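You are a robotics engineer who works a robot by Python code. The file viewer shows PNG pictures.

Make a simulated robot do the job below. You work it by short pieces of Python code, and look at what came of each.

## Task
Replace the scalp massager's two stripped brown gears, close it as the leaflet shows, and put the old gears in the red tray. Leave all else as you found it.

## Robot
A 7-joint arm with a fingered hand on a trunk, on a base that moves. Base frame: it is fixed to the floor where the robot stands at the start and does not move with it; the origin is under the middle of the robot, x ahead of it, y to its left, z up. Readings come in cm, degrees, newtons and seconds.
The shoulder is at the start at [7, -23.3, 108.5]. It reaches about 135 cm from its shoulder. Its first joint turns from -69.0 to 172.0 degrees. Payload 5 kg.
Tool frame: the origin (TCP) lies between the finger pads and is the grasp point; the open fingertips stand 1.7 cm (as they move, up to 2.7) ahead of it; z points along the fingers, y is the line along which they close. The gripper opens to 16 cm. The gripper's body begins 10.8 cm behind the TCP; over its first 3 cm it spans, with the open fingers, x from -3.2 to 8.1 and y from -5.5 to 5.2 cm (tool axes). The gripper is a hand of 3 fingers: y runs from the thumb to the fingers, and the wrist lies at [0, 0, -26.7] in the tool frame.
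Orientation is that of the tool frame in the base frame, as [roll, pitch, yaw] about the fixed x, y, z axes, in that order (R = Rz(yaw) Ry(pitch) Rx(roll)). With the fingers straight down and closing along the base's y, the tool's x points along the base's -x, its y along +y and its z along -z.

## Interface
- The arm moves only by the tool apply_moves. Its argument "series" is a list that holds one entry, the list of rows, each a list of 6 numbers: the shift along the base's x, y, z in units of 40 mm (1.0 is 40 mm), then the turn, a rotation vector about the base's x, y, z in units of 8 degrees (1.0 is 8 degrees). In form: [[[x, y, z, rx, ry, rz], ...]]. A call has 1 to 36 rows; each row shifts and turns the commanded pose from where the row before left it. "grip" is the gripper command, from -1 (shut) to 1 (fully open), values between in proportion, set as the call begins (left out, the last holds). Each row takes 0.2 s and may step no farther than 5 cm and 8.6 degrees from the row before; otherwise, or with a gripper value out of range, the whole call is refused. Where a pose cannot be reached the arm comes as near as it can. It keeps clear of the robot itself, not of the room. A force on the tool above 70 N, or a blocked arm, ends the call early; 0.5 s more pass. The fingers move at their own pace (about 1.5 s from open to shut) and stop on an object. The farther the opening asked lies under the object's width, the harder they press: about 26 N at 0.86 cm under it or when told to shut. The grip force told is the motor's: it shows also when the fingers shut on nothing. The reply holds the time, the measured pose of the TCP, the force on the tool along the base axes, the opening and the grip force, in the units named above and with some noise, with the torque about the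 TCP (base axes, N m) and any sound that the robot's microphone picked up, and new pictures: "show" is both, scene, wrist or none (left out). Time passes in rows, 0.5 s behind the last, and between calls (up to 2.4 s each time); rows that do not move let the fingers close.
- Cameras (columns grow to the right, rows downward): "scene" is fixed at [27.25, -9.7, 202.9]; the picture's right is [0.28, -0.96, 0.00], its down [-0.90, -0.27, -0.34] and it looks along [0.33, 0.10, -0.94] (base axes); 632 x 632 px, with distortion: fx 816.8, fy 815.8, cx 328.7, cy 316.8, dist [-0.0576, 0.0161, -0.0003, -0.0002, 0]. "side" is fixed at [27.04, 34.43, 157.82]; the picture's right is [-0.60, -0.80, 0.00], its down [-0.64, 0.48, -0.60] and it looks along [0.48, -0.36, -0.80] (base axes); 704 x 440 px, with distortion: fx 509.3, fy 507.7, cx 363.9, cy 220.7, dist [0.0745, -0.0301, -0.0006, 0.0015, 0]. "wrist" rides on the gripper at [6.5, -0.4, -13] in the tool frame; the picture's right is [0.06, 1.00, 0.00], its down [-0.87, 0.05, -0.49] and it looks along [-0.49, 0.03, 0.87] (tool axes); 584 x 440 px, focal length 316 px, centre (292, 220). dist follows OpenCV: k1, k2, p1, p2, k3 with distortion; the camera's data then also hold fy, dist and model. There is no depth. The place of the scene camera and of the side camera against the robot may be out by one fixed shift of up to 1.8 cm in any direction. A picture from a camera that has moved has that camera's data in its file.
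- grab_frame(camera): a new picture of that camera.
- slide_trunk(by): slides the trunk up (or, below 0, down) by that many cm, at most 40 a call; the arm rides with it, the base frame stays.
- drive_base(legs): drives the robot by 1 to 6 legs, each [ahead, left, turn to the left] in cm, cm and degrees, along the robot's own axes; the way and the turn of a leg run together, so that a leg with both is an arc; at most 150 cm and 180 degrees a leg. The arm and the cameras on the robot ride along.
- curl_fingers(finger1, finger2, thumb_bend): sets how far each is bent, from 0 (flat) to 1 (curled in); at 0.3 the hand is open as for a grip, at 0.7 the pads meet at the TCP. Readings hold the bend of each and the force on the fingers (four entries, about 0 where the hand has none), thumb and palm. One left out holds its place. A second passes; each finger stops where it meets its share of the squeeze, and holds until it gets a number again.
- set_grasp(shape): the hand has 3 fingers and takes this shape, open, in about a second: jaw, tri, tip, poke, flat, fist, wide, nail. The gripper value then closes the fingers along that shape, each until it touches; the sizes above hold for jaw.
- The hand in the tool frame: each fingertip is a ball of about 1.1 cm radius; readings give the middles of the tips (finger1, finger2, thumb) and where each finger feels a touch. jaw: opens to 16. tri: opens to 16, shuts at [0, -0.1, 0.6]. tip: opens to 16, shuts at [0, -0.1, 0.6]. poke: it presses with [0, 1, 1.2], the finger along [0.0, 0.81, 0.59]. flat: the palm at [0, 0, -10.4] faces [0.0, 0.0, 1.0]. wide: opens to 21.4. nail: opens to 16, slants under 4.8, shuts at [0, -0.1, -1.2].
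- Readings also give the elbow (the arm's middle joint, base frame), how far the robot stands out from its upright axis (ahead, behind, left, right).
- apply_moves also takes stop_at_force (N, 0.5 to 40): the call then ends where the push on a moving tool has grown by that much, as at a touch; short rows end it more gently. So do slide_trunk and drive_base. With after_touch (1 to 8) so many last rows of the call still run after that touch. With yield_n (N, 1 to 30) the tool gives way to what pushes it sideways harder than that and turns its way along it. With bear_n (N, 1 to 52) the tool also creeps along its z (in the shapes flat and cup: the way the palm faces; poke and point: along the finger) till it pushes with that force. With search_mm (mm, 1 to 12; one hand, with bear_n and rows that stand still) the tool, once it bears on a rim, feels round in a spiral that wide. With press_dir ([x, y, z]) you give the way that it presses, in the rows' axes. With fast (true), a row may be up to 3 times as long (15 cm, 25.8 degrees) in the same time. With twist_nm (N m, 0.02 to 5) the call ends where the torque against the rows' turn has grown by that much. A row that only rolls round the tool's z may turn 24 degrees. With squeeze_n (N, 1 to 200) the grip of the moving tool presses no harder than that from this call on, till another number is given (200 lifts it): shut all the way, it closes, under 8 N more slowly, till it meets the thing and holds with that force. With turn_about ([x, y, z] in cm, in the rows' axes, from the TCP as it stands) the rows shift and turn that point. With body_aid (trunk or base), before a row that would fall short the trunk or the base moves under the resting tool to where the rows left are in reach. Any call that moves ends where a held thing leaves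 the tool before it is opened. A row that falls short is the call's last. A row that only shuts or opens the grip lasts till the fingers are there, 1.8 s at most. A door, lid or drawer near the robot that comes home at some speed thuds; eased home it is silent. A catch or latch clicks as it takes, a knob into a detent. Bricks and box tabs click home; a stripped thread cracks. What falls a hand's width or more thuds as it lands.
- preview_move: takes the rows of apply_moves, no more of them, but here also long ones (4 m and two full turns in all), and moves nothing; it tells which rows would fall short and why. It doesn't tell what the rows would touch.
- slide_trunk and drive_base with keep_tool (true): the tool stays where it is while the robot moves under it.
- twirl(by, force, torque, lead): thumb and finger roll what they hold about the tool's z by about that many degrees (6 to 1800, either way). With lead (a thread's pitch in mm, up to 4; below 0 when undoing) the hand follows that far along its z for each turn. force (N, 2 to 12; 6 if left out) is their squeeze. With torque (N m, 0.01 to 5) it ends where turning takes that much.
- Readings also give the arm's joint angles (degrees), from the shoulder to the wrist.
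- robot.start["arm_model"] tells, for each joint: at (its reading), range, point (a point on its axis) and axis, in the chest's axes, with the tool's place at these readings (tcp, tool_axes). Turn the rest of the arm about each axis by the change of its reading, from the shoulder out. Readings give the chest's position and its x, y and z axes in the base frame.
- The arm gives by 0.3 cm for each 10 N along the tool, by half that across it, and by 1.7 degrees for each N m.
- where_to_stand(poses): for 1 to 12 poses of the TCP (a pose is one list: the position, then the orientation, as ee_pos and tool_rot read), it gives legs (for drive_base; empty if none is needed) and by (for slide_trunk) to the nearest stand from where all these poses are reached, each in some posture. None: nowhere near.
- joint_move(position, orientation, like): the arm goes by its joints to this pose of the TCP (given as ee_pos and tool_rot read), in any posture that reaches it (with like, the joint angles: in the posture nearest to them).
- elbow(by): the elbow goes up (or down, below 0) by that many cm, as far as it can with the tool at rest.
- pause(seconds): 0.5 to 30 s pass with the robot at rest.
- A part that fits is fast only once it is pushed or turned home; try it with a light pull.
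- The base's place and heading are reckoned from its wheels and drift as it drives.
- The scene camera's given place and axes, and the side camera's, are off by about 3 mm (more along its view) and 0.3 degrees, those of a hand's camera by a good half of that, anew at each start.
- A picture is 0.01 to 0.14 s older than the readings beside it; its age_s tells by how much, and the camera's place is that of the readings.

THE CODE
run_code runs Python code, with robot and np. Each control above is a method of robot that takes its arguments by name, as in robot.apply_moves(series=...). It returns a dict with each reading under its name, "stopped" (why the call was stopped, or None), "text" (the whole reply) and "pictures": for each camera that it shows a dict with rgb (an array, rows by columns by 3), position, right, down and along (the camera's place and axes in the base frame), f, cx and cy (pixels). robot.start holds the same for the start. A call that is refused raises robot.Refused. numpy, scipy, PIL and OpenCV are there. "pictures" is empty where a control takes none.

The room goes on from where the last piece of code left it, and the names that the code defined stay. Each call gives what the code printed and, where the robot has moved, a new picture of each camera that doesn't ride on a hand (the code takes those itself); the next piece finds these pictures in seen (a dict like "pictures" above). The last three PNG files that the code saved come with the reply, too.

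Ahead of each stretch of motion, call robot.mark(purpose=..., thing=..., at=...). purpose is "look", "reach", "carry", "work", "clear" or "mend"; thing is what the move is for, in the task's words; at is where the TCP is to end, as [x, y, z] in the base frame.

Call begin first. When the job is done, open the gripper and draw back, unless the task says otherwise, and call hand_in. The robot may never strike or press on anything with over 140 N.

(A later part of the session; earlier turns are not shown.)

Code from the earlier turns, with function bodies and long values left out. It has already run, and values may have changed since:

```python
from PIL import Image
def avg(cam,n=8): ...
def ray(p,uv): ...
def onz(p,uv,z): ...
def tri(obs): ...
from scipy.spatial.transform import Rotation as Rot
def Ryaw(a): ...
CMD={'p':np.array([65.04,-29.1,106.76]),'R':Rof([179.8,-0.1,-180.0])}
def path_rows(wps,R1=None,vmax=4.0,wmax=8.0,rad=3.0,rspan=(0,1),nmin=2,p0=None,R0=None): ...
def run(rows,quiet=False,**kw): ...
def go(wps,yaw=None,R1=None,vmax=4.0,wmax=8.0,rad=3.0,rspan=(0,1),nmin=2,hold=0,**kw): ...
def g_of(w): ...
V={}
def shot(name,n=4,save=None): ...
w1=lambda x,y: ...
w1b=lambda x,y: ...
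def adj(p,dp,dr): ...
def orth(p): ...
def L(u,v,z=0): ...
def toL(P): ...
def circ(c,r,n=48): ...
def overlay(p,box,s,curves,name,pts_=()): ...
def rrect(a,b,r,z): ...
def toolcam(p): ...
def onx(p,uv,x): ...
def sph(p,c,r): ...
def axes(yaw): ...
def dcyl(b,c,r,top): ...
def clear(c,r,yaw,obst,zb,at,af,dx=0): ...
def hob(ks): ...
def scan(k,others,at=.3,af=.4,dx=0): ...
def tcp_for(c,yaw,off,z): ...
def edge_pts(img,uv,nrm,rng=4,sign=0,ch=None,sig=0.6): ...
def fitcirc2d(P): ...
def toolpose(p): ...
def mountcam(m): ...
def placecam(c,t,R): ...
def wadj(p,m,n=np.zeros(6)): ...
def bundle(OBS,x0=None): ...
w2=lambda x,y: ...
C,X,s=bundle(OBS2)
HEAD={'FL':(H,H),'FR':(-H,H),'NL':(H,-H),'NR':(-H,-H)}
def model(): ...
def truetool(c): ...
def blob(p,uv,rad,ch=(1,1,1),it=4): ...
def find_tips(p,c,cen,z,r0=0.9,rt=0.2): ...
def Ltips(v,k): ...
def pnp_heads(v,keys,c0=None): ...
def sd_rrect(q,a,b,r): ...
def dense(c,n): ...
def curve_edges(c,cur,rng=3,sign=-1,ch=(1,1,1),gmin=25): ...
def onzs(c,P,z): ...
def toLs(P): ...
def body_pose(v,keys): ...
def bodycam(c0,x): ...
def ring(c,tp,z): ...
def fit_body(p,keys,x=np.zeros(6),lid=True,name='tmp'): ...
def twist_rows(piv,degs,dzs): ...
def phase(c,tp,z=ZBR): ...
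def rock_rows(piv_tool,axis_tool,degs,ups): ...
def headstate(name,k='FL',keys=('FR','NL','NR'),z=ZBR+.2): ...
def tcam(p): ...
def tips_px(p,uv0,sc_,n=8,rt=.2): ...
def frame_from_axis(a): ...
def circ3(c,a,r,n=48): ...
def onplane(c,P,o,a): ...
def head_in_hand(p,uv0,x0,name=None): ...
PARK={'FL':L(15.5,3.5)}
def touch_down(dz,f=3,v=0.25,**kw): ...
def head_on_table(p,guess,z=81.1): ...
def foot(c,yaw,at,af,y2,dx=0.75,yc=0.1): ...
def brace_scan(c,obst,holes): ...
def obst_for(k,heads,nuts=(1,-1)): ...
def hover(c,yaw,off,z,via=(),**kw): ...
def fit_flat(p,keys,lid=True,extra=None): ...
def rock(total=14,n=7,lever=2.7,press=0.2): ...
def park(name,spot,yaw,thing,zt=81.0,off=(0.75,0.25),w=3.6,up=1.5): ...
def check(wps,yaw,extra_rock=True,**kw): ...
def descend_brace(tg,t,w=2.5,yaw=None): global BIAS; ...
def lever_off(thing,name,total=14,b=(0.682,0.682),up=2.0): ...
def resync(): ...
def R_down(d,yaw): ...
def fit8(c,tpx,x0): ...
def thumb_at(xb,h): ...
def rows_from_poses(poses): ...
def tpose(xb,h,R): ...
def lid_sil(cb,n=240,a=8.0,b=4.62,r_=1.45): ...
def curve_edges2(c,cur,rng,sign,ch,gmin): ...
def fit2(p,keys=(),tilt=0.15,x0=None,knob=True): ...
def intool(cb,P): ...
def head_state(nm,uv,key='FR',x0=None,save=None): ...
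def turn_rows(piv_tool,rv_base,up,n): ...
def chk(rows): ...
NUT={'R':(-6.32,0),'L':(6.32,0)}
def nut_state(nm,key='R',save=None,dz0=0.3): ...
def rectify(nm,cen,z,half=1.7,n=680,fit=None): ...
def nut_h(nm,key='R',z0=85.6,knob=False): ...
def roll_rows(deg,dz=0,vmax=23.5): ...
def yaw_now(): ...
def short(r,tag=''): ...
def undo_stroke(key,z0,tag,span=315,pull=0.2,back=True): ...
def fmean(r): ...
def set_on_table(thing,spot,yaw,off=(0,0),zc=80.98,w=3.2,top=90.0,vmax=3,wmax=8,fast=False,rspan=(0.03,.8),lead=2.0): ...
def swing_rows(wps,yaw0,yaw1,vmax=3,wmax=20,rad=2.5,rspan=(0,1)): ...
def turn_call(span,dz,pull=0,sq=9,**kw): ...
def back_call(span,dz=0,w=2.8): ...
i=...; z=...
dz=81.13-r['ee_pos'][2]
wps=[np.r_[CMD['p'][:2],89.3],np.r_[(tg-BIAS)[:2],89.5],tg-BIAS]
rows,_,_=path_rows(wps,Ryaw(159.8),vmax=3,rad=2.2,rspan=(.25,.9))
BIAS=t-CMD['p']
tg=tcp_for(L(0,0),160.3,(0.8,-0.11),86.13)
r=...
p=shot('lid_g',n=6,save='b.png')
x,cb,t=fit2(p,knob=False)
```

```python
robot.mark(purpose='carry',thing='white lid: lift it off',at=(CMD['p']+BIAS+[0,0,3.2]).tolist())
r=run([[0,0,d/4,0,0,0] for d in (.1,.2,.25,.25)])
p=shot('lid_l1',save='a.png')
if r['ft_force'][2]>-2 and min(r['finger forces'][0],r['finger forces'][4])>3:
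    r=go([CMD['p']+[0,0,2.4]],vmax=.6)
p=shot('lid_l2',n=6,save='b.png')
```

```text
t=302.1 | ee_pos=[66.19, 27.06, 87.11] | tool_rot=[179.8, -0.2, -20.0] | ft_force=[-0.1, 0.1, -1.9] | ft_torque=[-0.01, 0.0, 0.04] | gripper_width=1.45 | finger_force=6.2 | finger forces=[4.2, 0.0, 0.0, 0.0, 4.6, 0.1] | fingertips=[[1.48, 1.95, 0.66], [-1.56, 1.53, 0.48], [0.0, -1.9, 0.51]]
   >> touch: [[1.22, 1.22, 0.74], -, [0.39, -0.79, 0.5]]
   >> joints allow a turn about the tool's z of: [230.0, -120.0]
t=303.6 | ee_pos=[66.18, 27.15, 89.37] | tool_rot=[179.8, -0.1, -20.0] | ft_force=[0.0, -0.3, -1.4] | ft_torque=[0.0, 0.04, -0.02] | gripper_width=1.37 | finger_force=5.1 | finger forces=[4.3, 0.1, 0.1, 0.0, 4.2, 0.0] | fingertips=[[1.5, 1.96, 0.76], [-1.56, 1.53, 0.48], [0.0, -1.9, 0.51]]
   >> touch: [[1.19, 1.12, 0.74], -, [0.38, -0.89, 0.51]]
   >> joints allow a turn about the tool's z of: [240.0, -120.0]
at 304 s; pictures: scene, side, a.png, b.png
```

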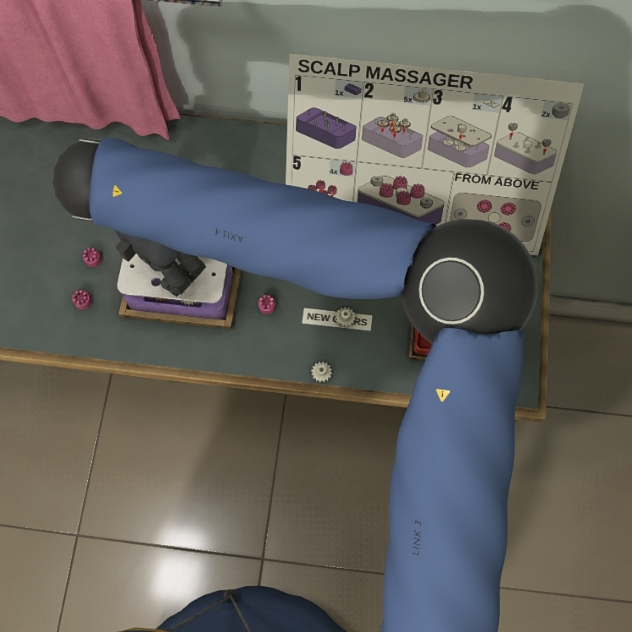

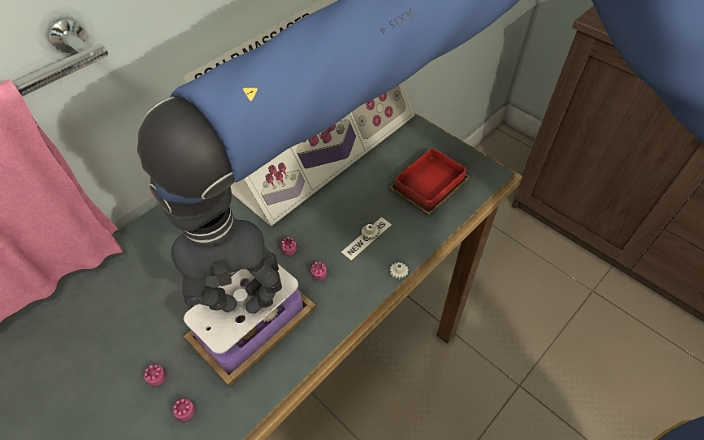

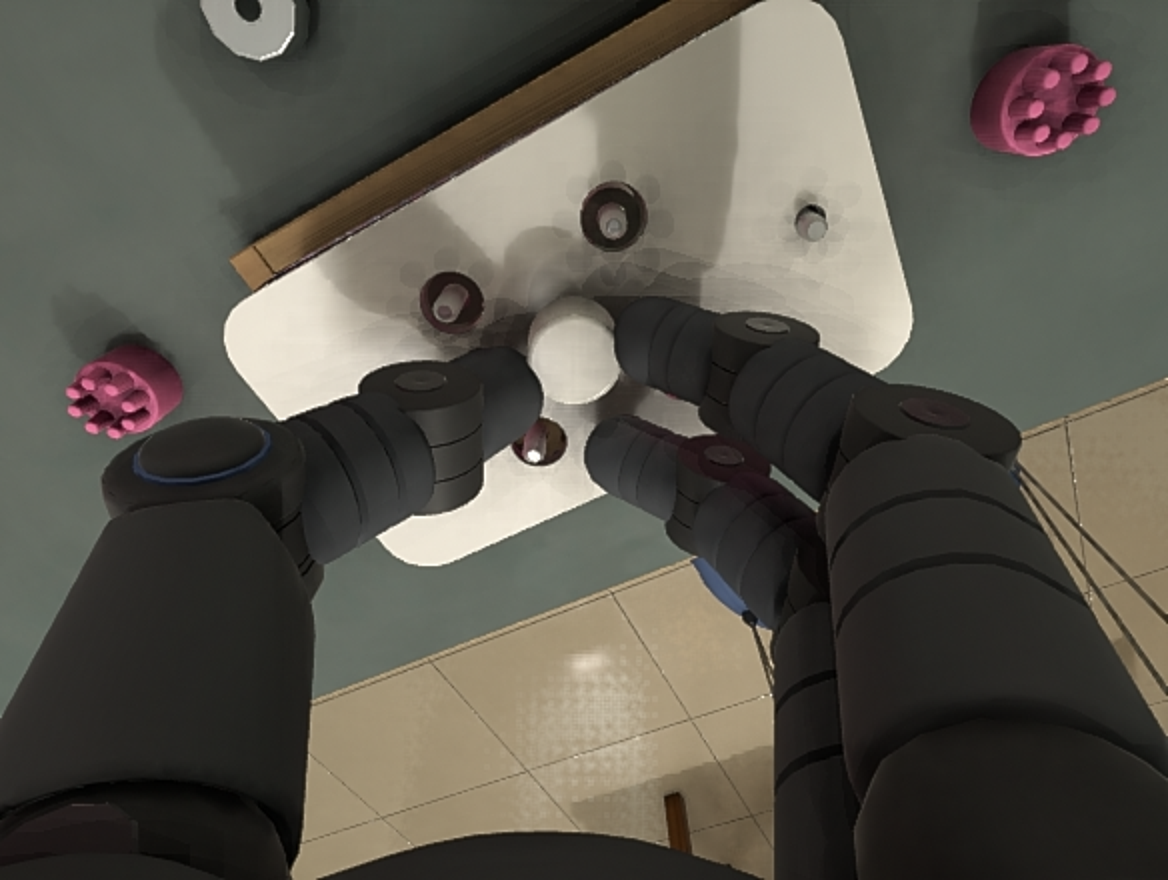

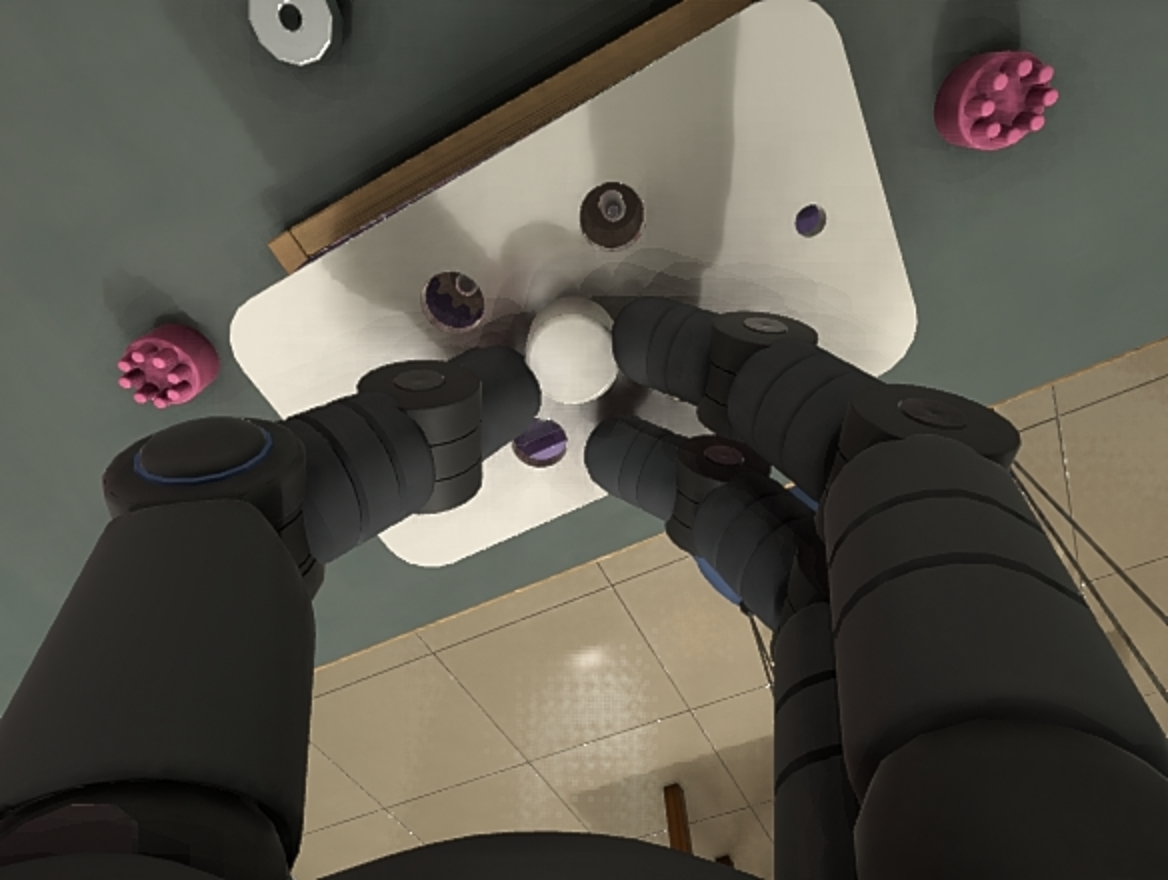

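```python
sc=avg('scene',6); s=avg('side',6)
Image.fromarray(np.vstack([np.array(Image.fromarray(sc['rgb'][0:150,100:300]).resize((800,600),Image.BICUBIC)),np.array(Image.fromarray(s['rgb'][0:150,0:200]).resize((800,600),Image.BICUBIC))])).save('a.png')
P=onz(C['S'],(220,121),79.0); print('table back edge',P,toL(P))
X,e=tri([(C['S'],(168,138)),(C['D'],(121,253))]); print('towel corner',X,toL(X),e)
X,e=tri([(C['S'],(221,5)),(C['D'],(106,55))]); print('bar end',X,toL(X),e)
```

```text
table back edge [99.12469846 31.33717347 79.        ] [-0.9760421  32.36790674]
towel corner [92.85809653 38.6200554  79.66177629] [ 7.27145304 27.43946959] [array([0.15, 0.34]), array([-0.35, -0.15])]
bar end [ 96.30670143  25.78293297 113.37455278] [-5.96637485 28.64134346] [array([-0.15, -0.27]), array([0.31, 0.16])]
at 304 s; pictures: a.png
```

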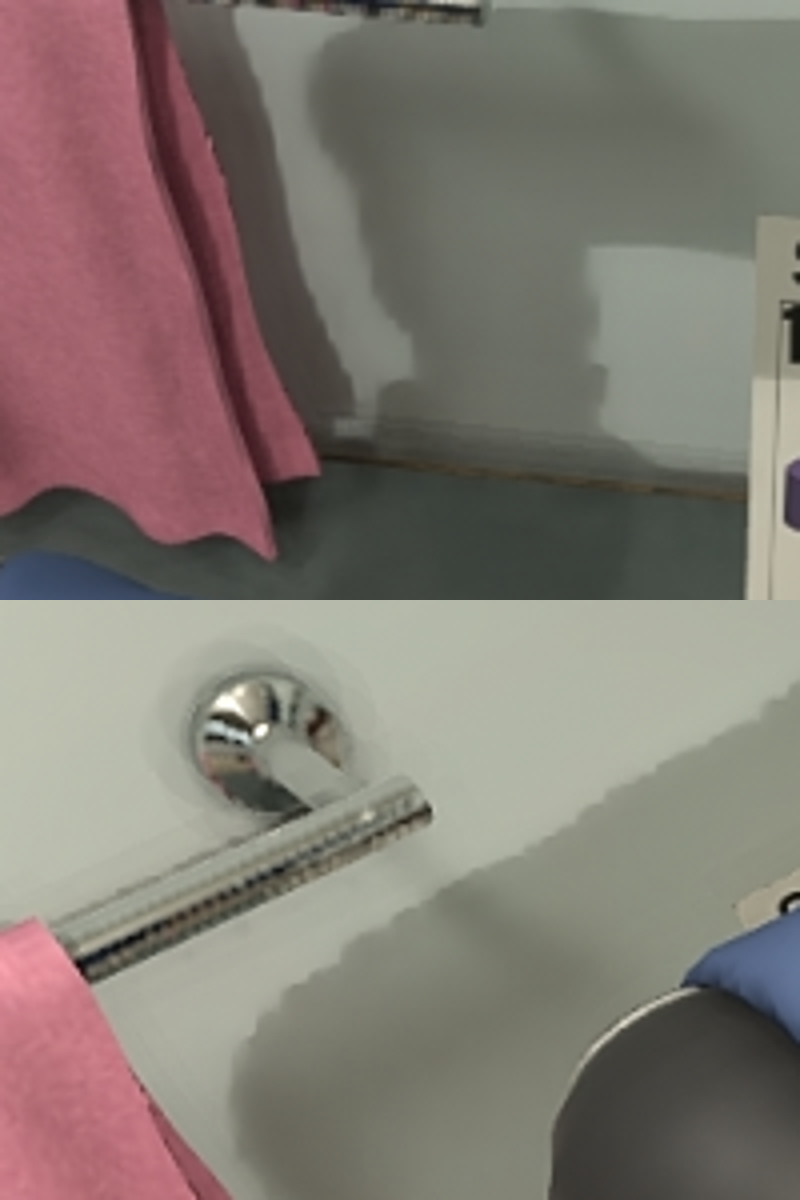

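```python
PARK['lid']=L(0,17.4)
tg=tcp_for(PARK['lid'],160.3,(0.85,0.03),82.0)
robot.mark(purpose='carry',thing='white lid: lay it on the table',at=(tg-[0,0,.5]).tolist())
BIAS=np.array([-.1,.3,.3])
dv=(L(0,1)-L(0,0))
wps=[CMD['p']+dv*3+[0,0,.6],np.r_[(tg-BIAS)[:2],89.3]-dv*2,np.r_[(tg-BIAS)[:2],84.5],tg-BIAS]
rows,_,_=path_rows(wps,None,vmax=2.4,rad=3); print(len(rows)); chk(rows)
r=run(rows)
r=touch_down(0.9,f=2.5,v=.2)
p=shot('lid_down',save='a.png')
```

```text
13
t=306.7 | ee_pos=[83.28, 30.08, 82.05] | tool_rot=[179.7, -0.4, -20.1] | ft_force=[0.4, -0.1, -1.3] | ft_torque=[0.0, 0.0, -0.03] | gripper_width=1.37 | finger_force=4.1 | finger forces=[3.7, 0.0, 0.1, 0.0, 3.7, 0.0] | fingertips=[[1.5, 1.96, 0.76], [-1.45, 1.6, 0.56], [0.04, -1.88, 0.51]]
   >> touch: [[1.16, 1.09, 0.68], -, [0.34, -0.92, 0.61]]
   >> joints allow a turn about the tool's z of: [260.0, -100.0]
t=308.1 | ee_pos=[83.35, 30.14, 81.77] | tool_rot=[179.8, -0.4, -20.1] | ft_force=[-0.2, 0.3, 0.2] | ft_torque=[0.01, 0.05, 0.02] | gripper_width=1.38 | finger_force=4.2 | finger forces=[3.8, 0.1, 0.0, 0.0, 3.5, 0.1] | fingertips=[[1.49, 1.89, 0.63], [-1.45, 1.6, 0.56], [0.04, -1.88, 0.51]]
   >> touch: [[1.16, 1.1, 0.76], -, [0.36, -0.91, 0.61]]
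   >> joints allow a turn about the tool's z of: [260.0, -110.0]
   >> stopped in row 4: the force on the tool changed by as much as was asked; the commanded pose now lies on the row's line, as far along as the tool got
   STOPPED: stopped in row 4: the force on the tool changed by as much as was asked; the commanded pose now lies on the row's line, as far along as the tool got
at 308 s; pictures: scene, side, a.png
```

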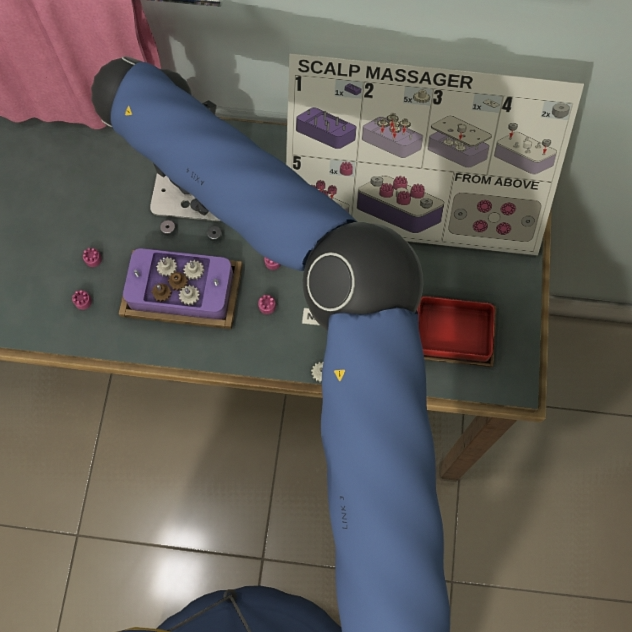

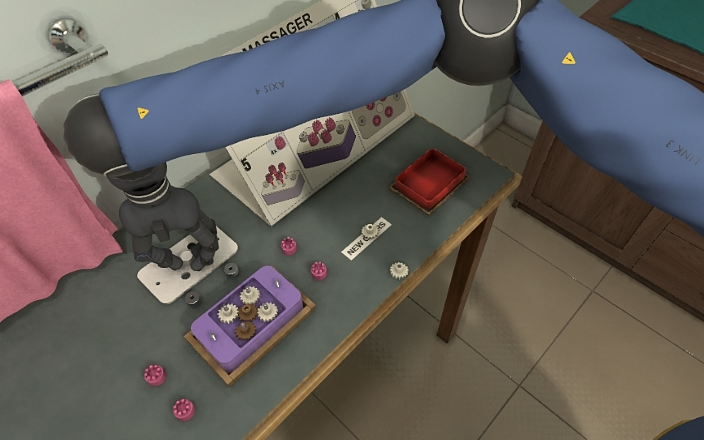

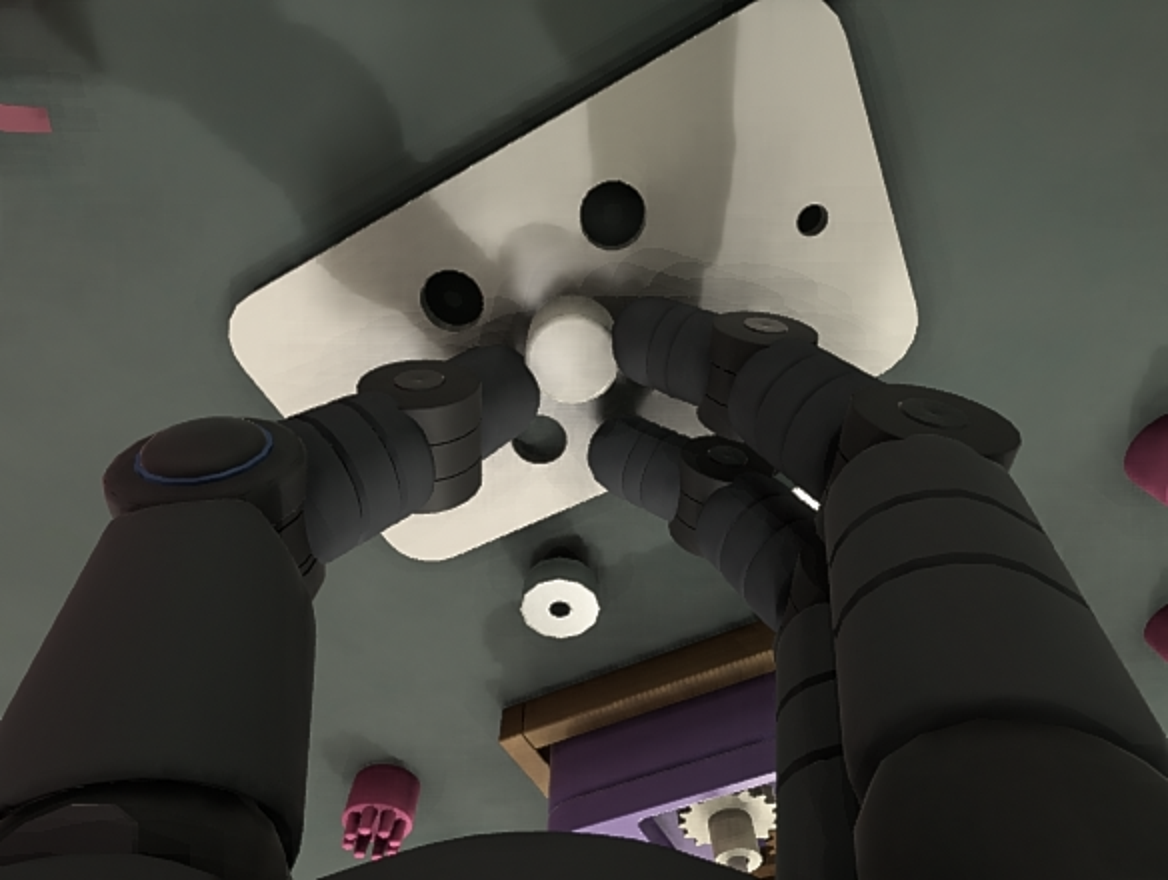

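```python
sc=avg('scene',24); s=avg('side',24)
OPEN={'S':{**C['S'],'rgb':sc['rgb']},'D':{**C['D'],'rgb':s['rgb']}}
Image.fromarray(sc['rgb'][240:330,115:245]).resize((1300,900),Image.LANCZOS).save('a.png')
Image.fromarray(s['rgb'][260:380,185:315]).resize((1300,1200),Image.LANCZOS).save('b.png')
```

```text
at 308 s; pictures: a.png, b.png
```

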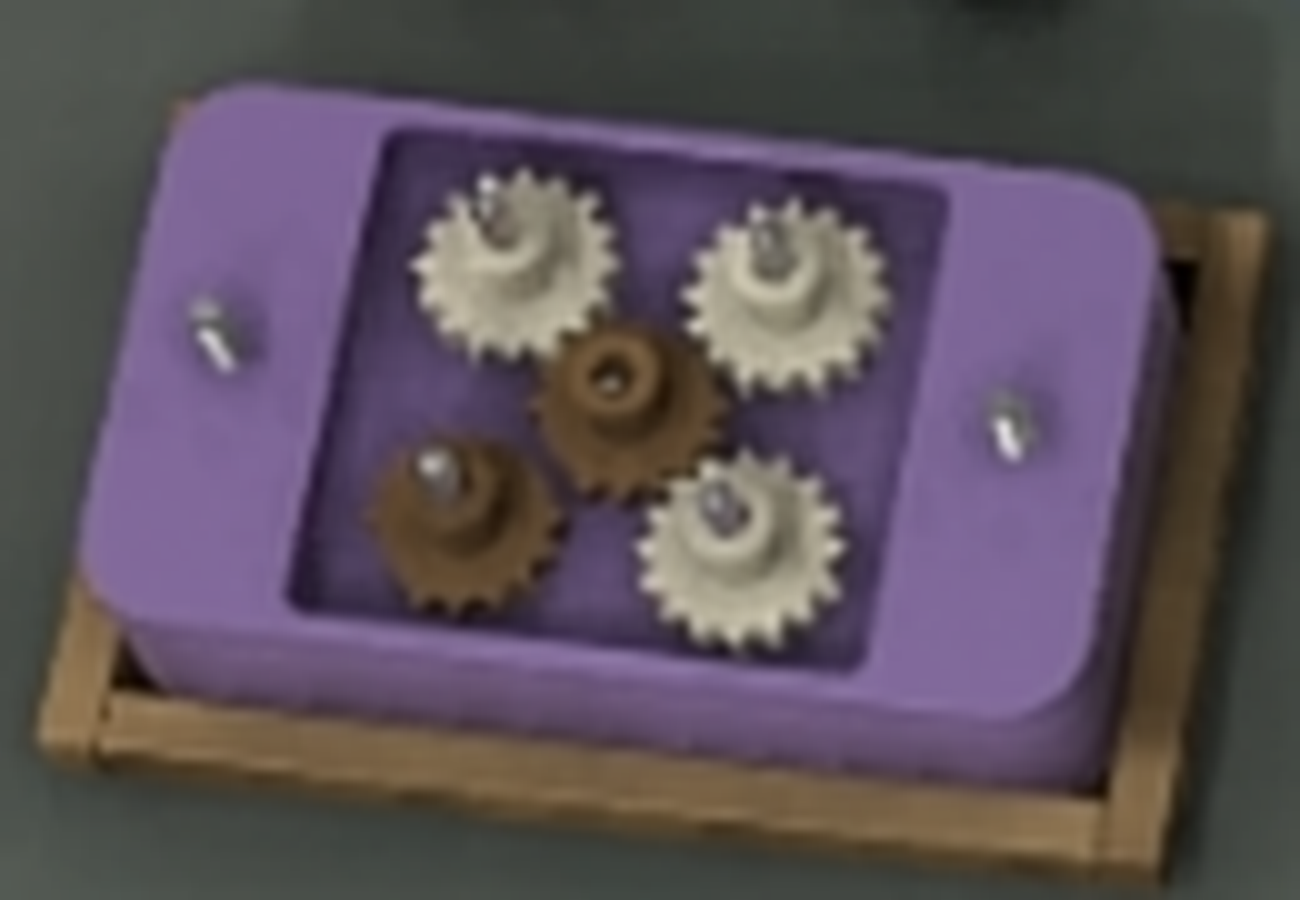

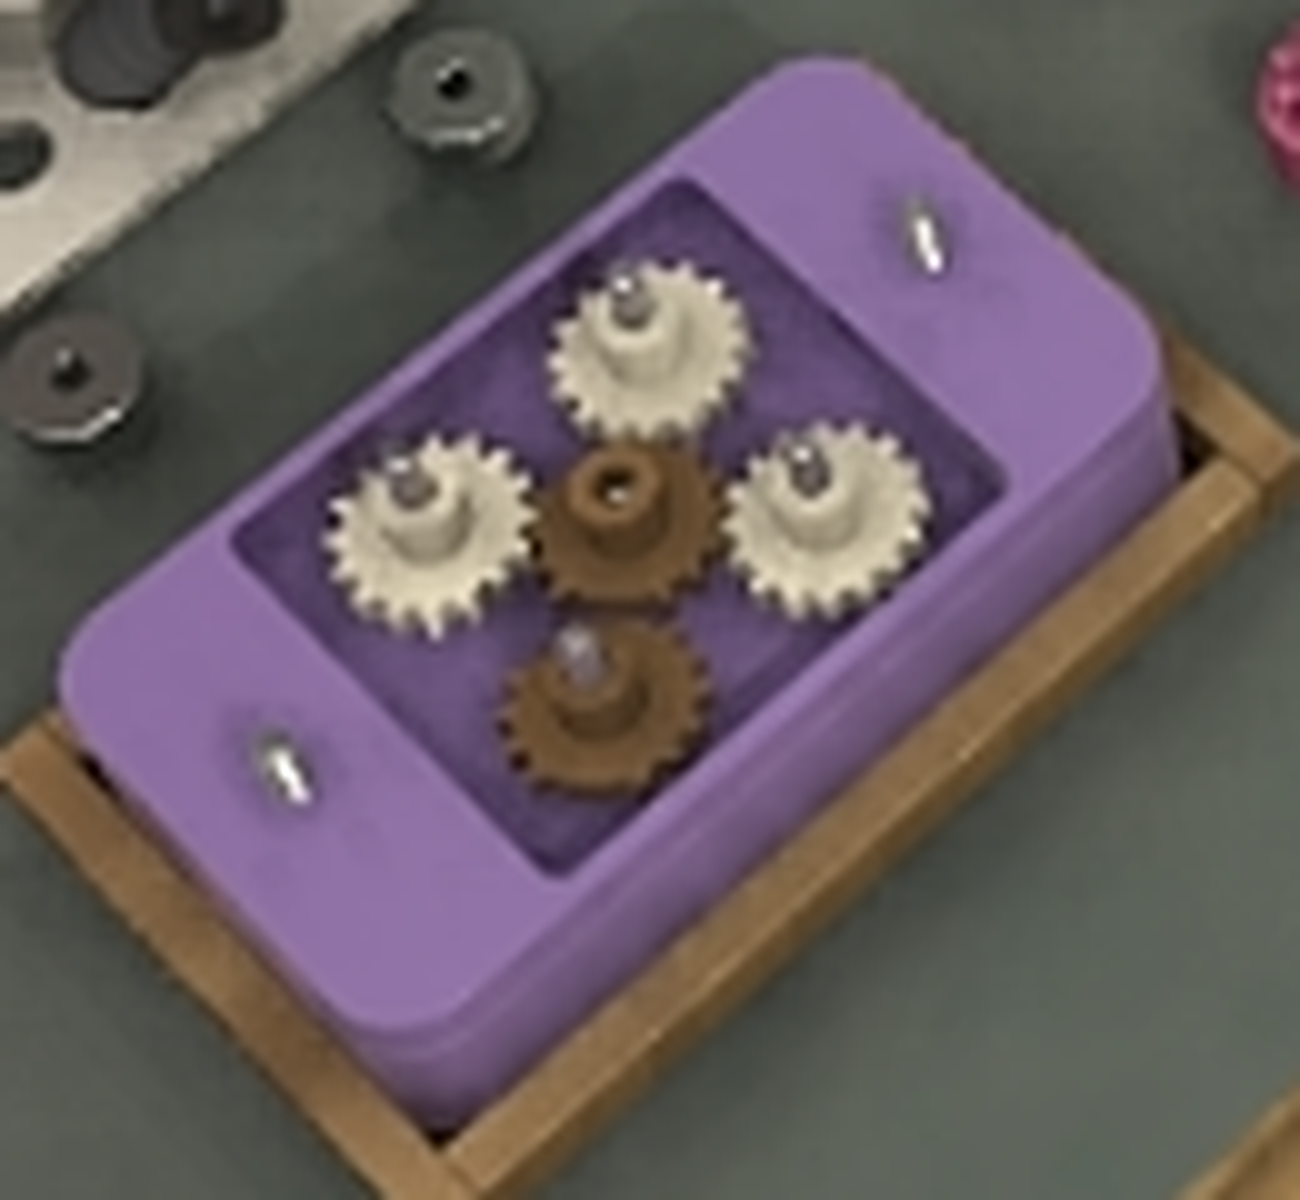

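```python
S_,D_=OPEN['S'],OPEN['D']
def sp(x,y): return (115+x/10-.5,240+y/10-.5)
def dp(x,y): return (185+x/10-.5,260+y/10-.5)
pts={'rec FL':((388,122),(222,542)),'rec FR':((955,182),(682,172)),'rec NR':((866,676),(1012,492)),'rec NL':((283,607),(555,885)),
 'C hub top':((615,372),(617,480)),'NR hub top':((725,525),(812,487)),'FR hub top':((777,268),(637,318)),'FL hub top':((498,237),(415,505)),'NL hub top':((445,488),(590,692)),
 'NR disc':((742,551),(826,518)),'FR disc':((788,297),(650,352)),'FL disc':((517,265),(433,535)),'NL disc':((468,520),(604,712)),'C disc':((632,405),(630,515))}
for k,(a,b) in pts.items():
    X,e=tri([(S_,sp(*a)),(D_,dp(*b))]); print(k,np.round(toL(X)[:2],2),round(X[2],2),np.round(e,1).tolist())
Image.fromarray(V['nR_s2']['rgb'][335:395,200:365]).resize((1320,480),Image.LANCZOS).save('a.png')
Image.fromarray(V['lid_down']['rgb'][370:440,300:400]).resize((1200,840),Image.LANCZOS).save('b.png')
```

```text
rec FL [4.64 4.26] 83.33 [[-0.0, -0.0], [0.0, 0.0]]
rec FR [-4.55  4.24] 83.35 [[0.0, 0.1], [-0.1, -0.0]]
rec NR [-4.47 -4.03] 82.93 [[-0.0, -0.1], [0.1, 0.1]]
rec NL [ 4.67 -4.14] 83.43 [[-0.0, -0.0], [0.0, 0.0]]
C hub top [-0.03 -0.03] 84.43 [[0.0, 0.0], [-0.0, -0.0]]
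NR hub top [-2.1  -2.21] 84.08 [[-0.0, -0.2], [0.1, 0.1]]
FR hub top [-2.15  2.18] 84.07 [[-0.0, -0.1], [0.1, 0.1]]
FL hub top [2.32 2.17] 84.04 [[0.0, 0.1], [-0.1, -0.1]]
NL hub top [ 2.41 -2.08] 83.71 [[0.1, 0.6], [-0.5, -0.3]]
NR disc [-2.17 -2.17] 82.87 [[-0.0, -0.1], [0.1, 0.0]]
FR disc [-2.15  2.17] 82.94 [[-0.0, -0.1], [0.1, 0.1]]
FL disc [2.25 2.23] 82.83 [[0.0, 0.1], [-0.1, -0.1]]
NL disc [ 2.28 -2.06] 82.61 [[-0.0, -0.0], [0.0, 0.0]]
C disc [-0.05  0.01] 83.09 [[-0.0, -0.2], [0.2, 0.1]]
at 308 s; pictures: a.png, b.png
```

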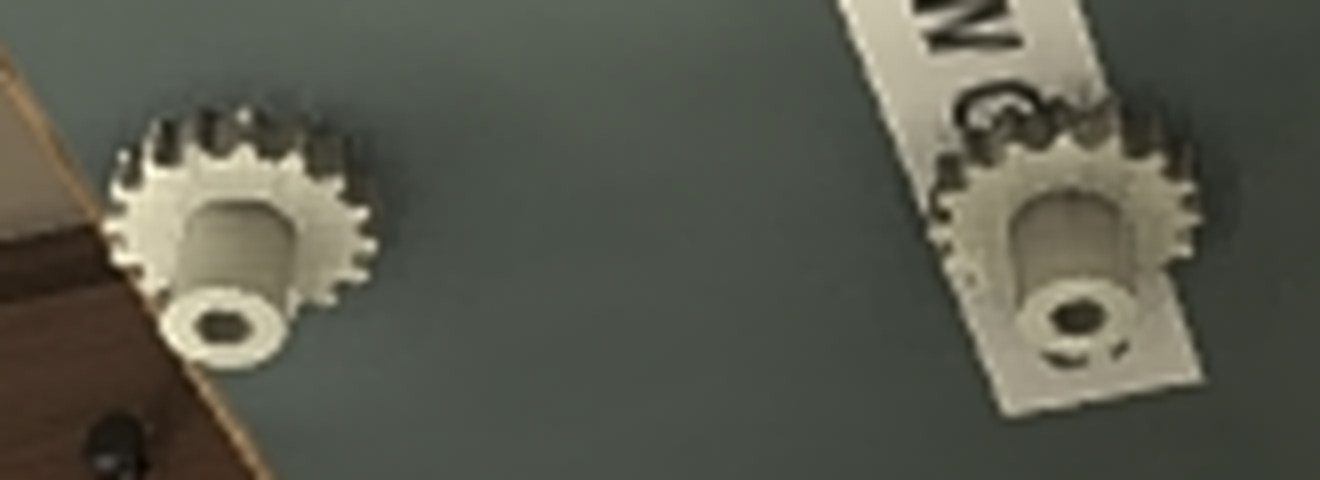

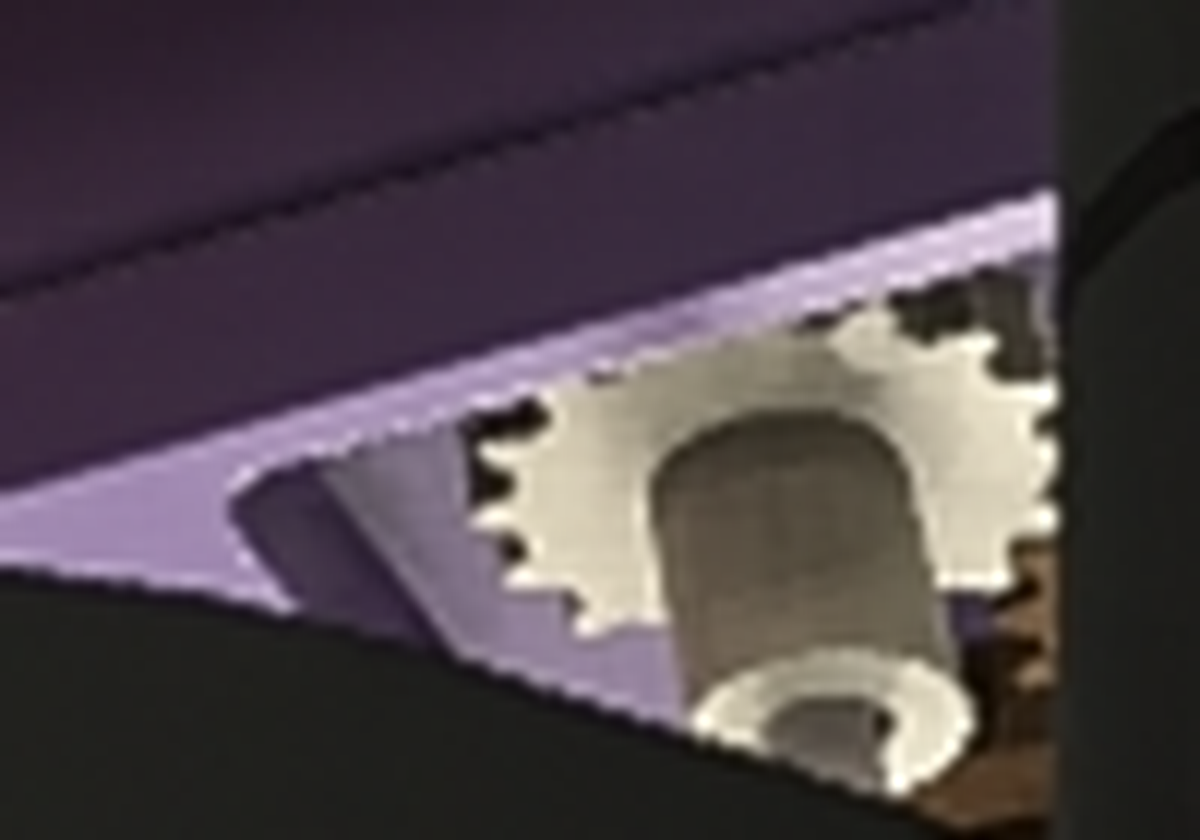

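```python
def onx(c,uv,x):
    v=ray(c,uv); return c['position']+v*(x-c['position'][0])/v[0]
for nm,caps in [('nR_s2',dict(f1=(788,328),th=(386,379),f1b=(958,421),thb=(160,452),f2=(760,460))),('lid_l2',dict(f1=(765,324),th=(419,379),f1b=(932,412),thb=(203,447),f2=(724,455)))]:
    c=tcam(V[nm]); print(nm,V[nm]['r']['fingertips'])
    for k,uv in caps.items():
        uv=np.array(uv)/2-.25
        x0={'f1':1.5,'f1b':1.5,'f2':-1.5,'th':0,'thb':0}[k]
        print('  ',k,[np.round(onx(c,uv,x0+h),2).tolist() for h in (1.1,1.3,1.6)])
p=V['nR_s2']; c=tcam(p)
def sph(cen,r):
    v=np.array(cen)-c['position']; D=np.linalg.norm(v); v/=D
    return circ3(np.array(cen)-v*r*r/D,v,r*np.sqrt(1-r*r/D/D))
ft=np.array(p['r']['fingertips'])
overlay(c,(150,130,440,270),4.8,[(sph(f,1.1),1) for f in ft]+[(sph(ft[0]+np.array([0,np.sin(.75),-np.cos(.75)])*s,1.1),2) for s in (1,2,3)]+[(sph(ft[2]+np.array([0,-np.sin(.75),-np.cos(.75)])*s,1.1),2) for s in (1,2,3)],'a.png')
```

```text
nR_s2 [[1.53, 2.49, 0.63], [-1.52, 2.52, 0.59], [-0.05, -2.59, 0.45]]
   f1 [[2.6, 4.16, -1.27], [2.8, 3.94, -1.88], [3.1, 3.61, -2.79]]
   th [[1.1, -3.69, -1.46], [1.3, -3.56, -1.89], [1.6, -3.35, -2.54]]
   f1b [[2.6, 5.58, -5.0], [2.8, 5.28, -5.42], [3.1, 4.85, -6.04]]
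   thb [[1.1, -6.31, -4.62], [1.3, -6.08, -4.94], [1.6, -5.73, -5.41]]
   f2 [[-0.4, 4.21, -1.28], [-0.2, 4.08, -1.62], [0.1, 3.9, -2.14]]
lid_l2 [[1.5, 1.96, 0.76], [-1.56, 1.53, 0.48], [0.0, -1.9, 0.51]]
   f1 [[2.6, 3.74, -1.11], [2.8, 3.55, -1.73], [3.1, 3.25, -2.66]]
   th [[1.1, -3.06, -1.37], [1.3, -2.95, -1.8], [1.6, -2.78, -2.46]]
   f1b [[2.6, 5.32, -4.74], [2.8, 5.04, -5.17], [3.1, 4.62, -5.82]]
   thb [[1.1, -5.77, -4.41], [1.3, -5.55, -4.73], [1.6, -5.23, -5.21]]
   f2 [[-0.4, 3.44, -1.15], [-0.2, 3.34, -1.5], [0.1, 3.19, -2.02]]
at 308 s; pictures: a.png
```

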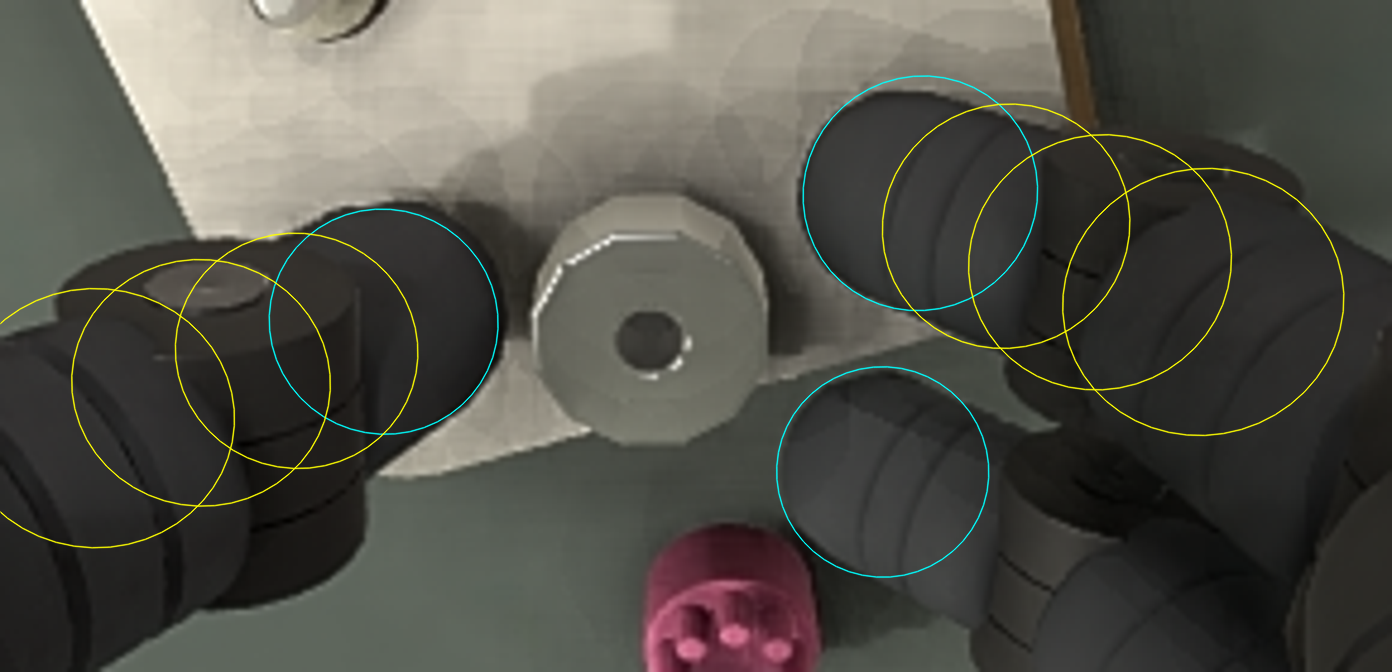

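```python
G=dict(zb=83.75,zd=82.88,zh=84.3,zp=85.65,zc=84.1,ru=4.55,rv=4.2,rh=.68,rd=1.7)
GP={'C':(0,0),**HEAD}
def sd_cyl(P,c,r,zt):
    a=np.linalg.norm(P[...,:2]-c,axis=-1)-r; b=P[...,2]-zt
    return np.where((a>0)&(b>0),np.hypot(a,b),np.maximum(a,b))
def sd_scene(P,gears,own):
    "P in (u,v,z); returns dict of distances"
    d={}
    a=np.minimum(G['ru']-np.abs(P[...,0]),G['rv']-np.abs(P[...,1])); b=P[...,2]-G['zb']
    o=np.maximum(np.abs(P[...,0])-8,np.abs(P[...,1])-4.6); a=np.maximum(a,o)
    d['wall']=np.where((a>0)&(b>0),np.hypot(a,b),np.maximum(a,b))
    for k,c in GP.items():
        if k!=own: d['pin'+k]=sd_cyl(P,c,.27,G['zc'] if k=='C' else G['zp'])
        if k in gears or k==own: d['disc'+k]=sd_cyl(P,c,G['rd'],G['zd'])
        if k in gears and k!=own: d['hub'+k]=sd_cyl(P,c,G['rh'],G['zh'])
    for k,c in NUT.items(): d['stud'+k]=sd_cyl(P,c,.3,85.15)
    return d
def finger_spheres(x,y,z,s,ang,r):
    a=np.array([0,-s*np.sin(ang),np.cos(ang)]); b=np.array([0,s*np.cos(ang),np.sin(ang)]); c=np.array([x,y,z]); ex=np.array([1,0,0])
    S=[(c-a*t,r) for t in(0,.5,1,1.5,2)]+[(c-a*2.65,r+.2),(c-a*3.6,r+.15)]
    S+=[(c+a*aa+b*bb+ex*xx,.12) for aa,bb in((1.06,.6),(.5,.9),(0,1.15),(-.5,1.15)) for xx in(-.5,0,.5)]
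    return np.array([q[0] for q in S]),np.array([q[1] for q in S])
def hand_spheres(w):
    yf=w/2+.97; yt=-(w/2+1.2)
    F=[finger_spheres(1.5,yf,.58,1,np.radians(39),1.08),finger_spheres(-1.5,yf,.58,1,np.radians(39),1.08),finger_spheres(0,yt,.48,-1,np.radians(24),1.12)]
    return np.vstack([f[0] for f in F]),np.concatenate([f[1] for f in F]),np.repeat([0,1,2],len(F[0][1]))
Ruv=Rot.from_matrix(np.array([L(1,0,0)-L(0,0,0),L(0,1,0)-L(0,0,0),[0,0,-1.]]).T)   # only used for directions
def touv(P): 
    P=np.atleast_2d(P); return np.c_[(P[:,:2]-L(0,0)[:2])@np.array([(L(1,0)-L(0,0))[:2],(L(0,1)-L(0,0))[:2]]).T,P[:,2]]
HUBT=np.array([.75,-.115,.53]); AXH=np.array([1.5,3.23,0.1]); AXH/=np.linalg.norm(AXH)
def pinch_pose(key,yaw,rho,zc,hub=HUBT,pos=None):
    R=Ryaw(yaw)*Rot.from_rotvec(AXH*[1,1,0]/np.linalg.norm(AXH[:2])*rho,degrees=True)
    return (L(*GP[key],zc) if pos is None else np.r_[pos[:2],zc])-R.apply(hub),R
def pinch_clear(key,gears,yaw,rho,zc,w,detail=False):
    t,R=pinch_pose(key,yaw,rho,zc); S,r,who=hand_spheres(w); d=sd_scene(touv(t+R.apply(S)),gears,key)
    m={k:(v-r) for k,v in d.items()}
    if detail: return sorted([(round(float(v.min()),2),k,['f1','f2','th'][who[v.argmin()]]) for k,v in m.items()])[:4]
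    return min(v.min() for v in m.values())
def search(key,gears,w,top=8,rhos=range(-30,11,5)):
    out=[]
    for yaw in range(-70,262,3):
        for rho in rhos:
            for zc in np.arange(84.15,85.1,.05):
                if pinch_clear(key,gears,yaw,rho,zc,w)>0.02: out.append((round(zc,2),yaw,rho)); break
    best={}
    for zc,yaw,rho in out:
        if yaw not in best or (zc,abs(rho))<(best[yaw][0],abs(best[yaw][1])): best[yaw]=(zc,rho)
    print(key,gears,w); print('  ',[(y,float(v[0]),v[1]) for y,v in best.items() if v[0]<=min(b[0] for b in best.values())+.16])
    return out
import time; t0=time.time()
o1=search('NL',['C','FL','FR','NR'],1.5)
o2=search('NL',['FL','FR','NR'],1.5)
o3=search('C',['FL','FR','NR'],1.5)
o4=search('C',['NL','FL','FR','NR'],1.5)
print(time.time()-t0)
```

```text
NL ['C', 'FL', 'FR', 'NR'] 1.5
   [(-58, 84.75, -30), (-55, 84.7, -25), (-52, 84.65, -20), (-49, 84.65, -15), (-46, 84.65, -15), (-43, 84.65, -30), (-40, 84.7, -25), (-37, 84.8, -30), (122, 84.75, -20), (125, 84.75, -15), (128, 84.7, -15), (131, 84.75, -10), (134, 84.75, -30), (137, 84.75, -30), (140, 84.75, -30), (143, 84.8, -30), (146, 84.8, -30), (149, 84.8, -30), (173, 84.8, -10), (176, 84.8, -10), (179, 84.8, -10), (182, 84.8, -10)]
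NL ['FL', 'FR', 'NR'] 1.5
   [(-58, 84.75, -30), (-55, 84.7, -25), (-52, 84.65, -20), (-49, 84.65, -15), (-46, 84.65, -15), (-43, 84.65, -30), (-40, 84.7, -25), (-37, 84.8, -30), (14, 84.8, -5), (17, 84.75, -5), (20, 84.7, -5), (26, 84.8, -25), (122, 84.75, -20), (125, 84.75, -15), (128, 84.7, -15), (131, 84.75, -10), (134, 84.75, -30), (137, 84.75, -30), (140, 84.75, -30), (143, 84.8, -30), (146, 84.8, -30), (149, 84.8, -30), (173, 84.8, -10), (176, 84.8, -10), (179, 84.8, -10), (182, 84.8, -10), (185, 84.8, -10), (188, 84.8, -10), (191, 84.8, -10), (194, 84.75, -30), (197, 84.75, -25), (200, 84.75, -30), (203, 84.75, -10), (206, 84.75, -30), (209, 84.8, -30)]
C ['FL', 'FR', 'NR'] 1.5
   [(-22, 84.3, -5), (68, 84.3, 0), (71, 84.3, 0), (158, 84.3, -5), (248, 84.3, -5)]
C ['NL', 'FL', 'FR', 'NR'] 1.5
   [(-22, 84.3, -5), (68, 84.3, -5), (158, 84.3, -5), (248, 84.3, -5)]
59.91243243217468
at 308 s; pictures: none, as the robot has not moved
```

```python
for yaw in (156,158,160):
    for rho in (0,-5): print(yaw,rho,pinch_clear('C',['NL','FL','FR','NR'],yaw,rho,84.3,1.5,True))
robot.mark(purpose='clear',thing='white lid',at=(CMD['p']+BIAS+[0,0,3]).tolist())
r=run([[0]*6],grip=g_of(2.8),quiet=True); short(r,'open')
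p=shot('lid_parked')
resync(); CMD['R']=Ryaw(160.3); print(CMD['p'])
BIAS=np.array([-.1,.25,.25])
t,R=pinch_pose('C',158.5,0,87.6); 
robot.mark(purpose='reach',thing='brown centre gear',at=(t-[0,0,3.3]).tolist())
wps=[np.r_[CMD['p'][:2],89.0],np.r_[(t-BIAS)[:2],89.6],t-BIAS]
rows,_,_=path_rows(wps,R,vmax=3.2,rad=2.5); chk(rows)
r=run(rows)
p=shot('gC_h',n=16,save='b.png')
Image.fromarray(p['rgb'][50:290,150:450]).resize((1350,1080),Image.BICUBIC).save('a.png')
```

```text
156 0 [(-0.08, 'hubNR', 'f1'), (0.01, 'hubFL', 'th'), (0.01, 'pinNR', 'f1'), (0.05, 'discC', 'f1')]
156 -5 [(-0.04, 'hubFL', 'th'), (-0.04, 'hubNR', 'f1'), (-0.03, 'pinFL', 'th'), (0.08, 'discC', 'f1')]
158 0 [(-0.0, 'hubNR', 'f1'), (0.05, 'discC', 'f1'), (0.05, 'discNR', 'f1'), (0.08, 'hubFL', 'th')]
158 -5 [(0.03, 'hubFL', 'th'), (0.03, 'hubNR', 'f1'), (0.06, 'pinFL', 'th'), (0.08, 'discC', 'f1')]
160 0 [(-0.03, 'hubNR', 'f2'), (0.05, 'discC', 'f1'), (0.05, 'discNR', 'f2'), (0.1, 'pinNR', 'f2')]
160 -5 [(0.02, 'pinNR', 'f2'), (0.06, 'hubNR', 'f2'), (0.08, 'discC', 'f1'), (0.09, 'discFL', 'th')]
open 309.3 [83.22, 30.15, 81.66] -20.1 Tz 0.0 w 2.91 ff [0.0, 0.0, 0.0] ['mean force: [0.14, -0.01, 0.15]'] 
[83.32 29.85 81.36]
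t=312.5 | ee_pos=[66.44, 26.88, 88.12] | tool_rot=[179.7, -0.2, -22.1] | ft_force=[-0.4, -0.9, 0.4] | ft_torque=[0.0, -0.02, 0.0] | gripper_width=2.97 | finger_force=0.1 | finger forces=[0.0, 0.1, 0.1, 0.1, 0.0, 0.0] | fingertips=[[1.48, 2.46, 0.64], [-1.5, 2.54, 0.67], [-0.05, -2.55, 0.48]]
   >> joints allow a turn about the tool's z of: [230.0, -120.0]
at 313 s; pictures: scene, side, b.png, a.png
```

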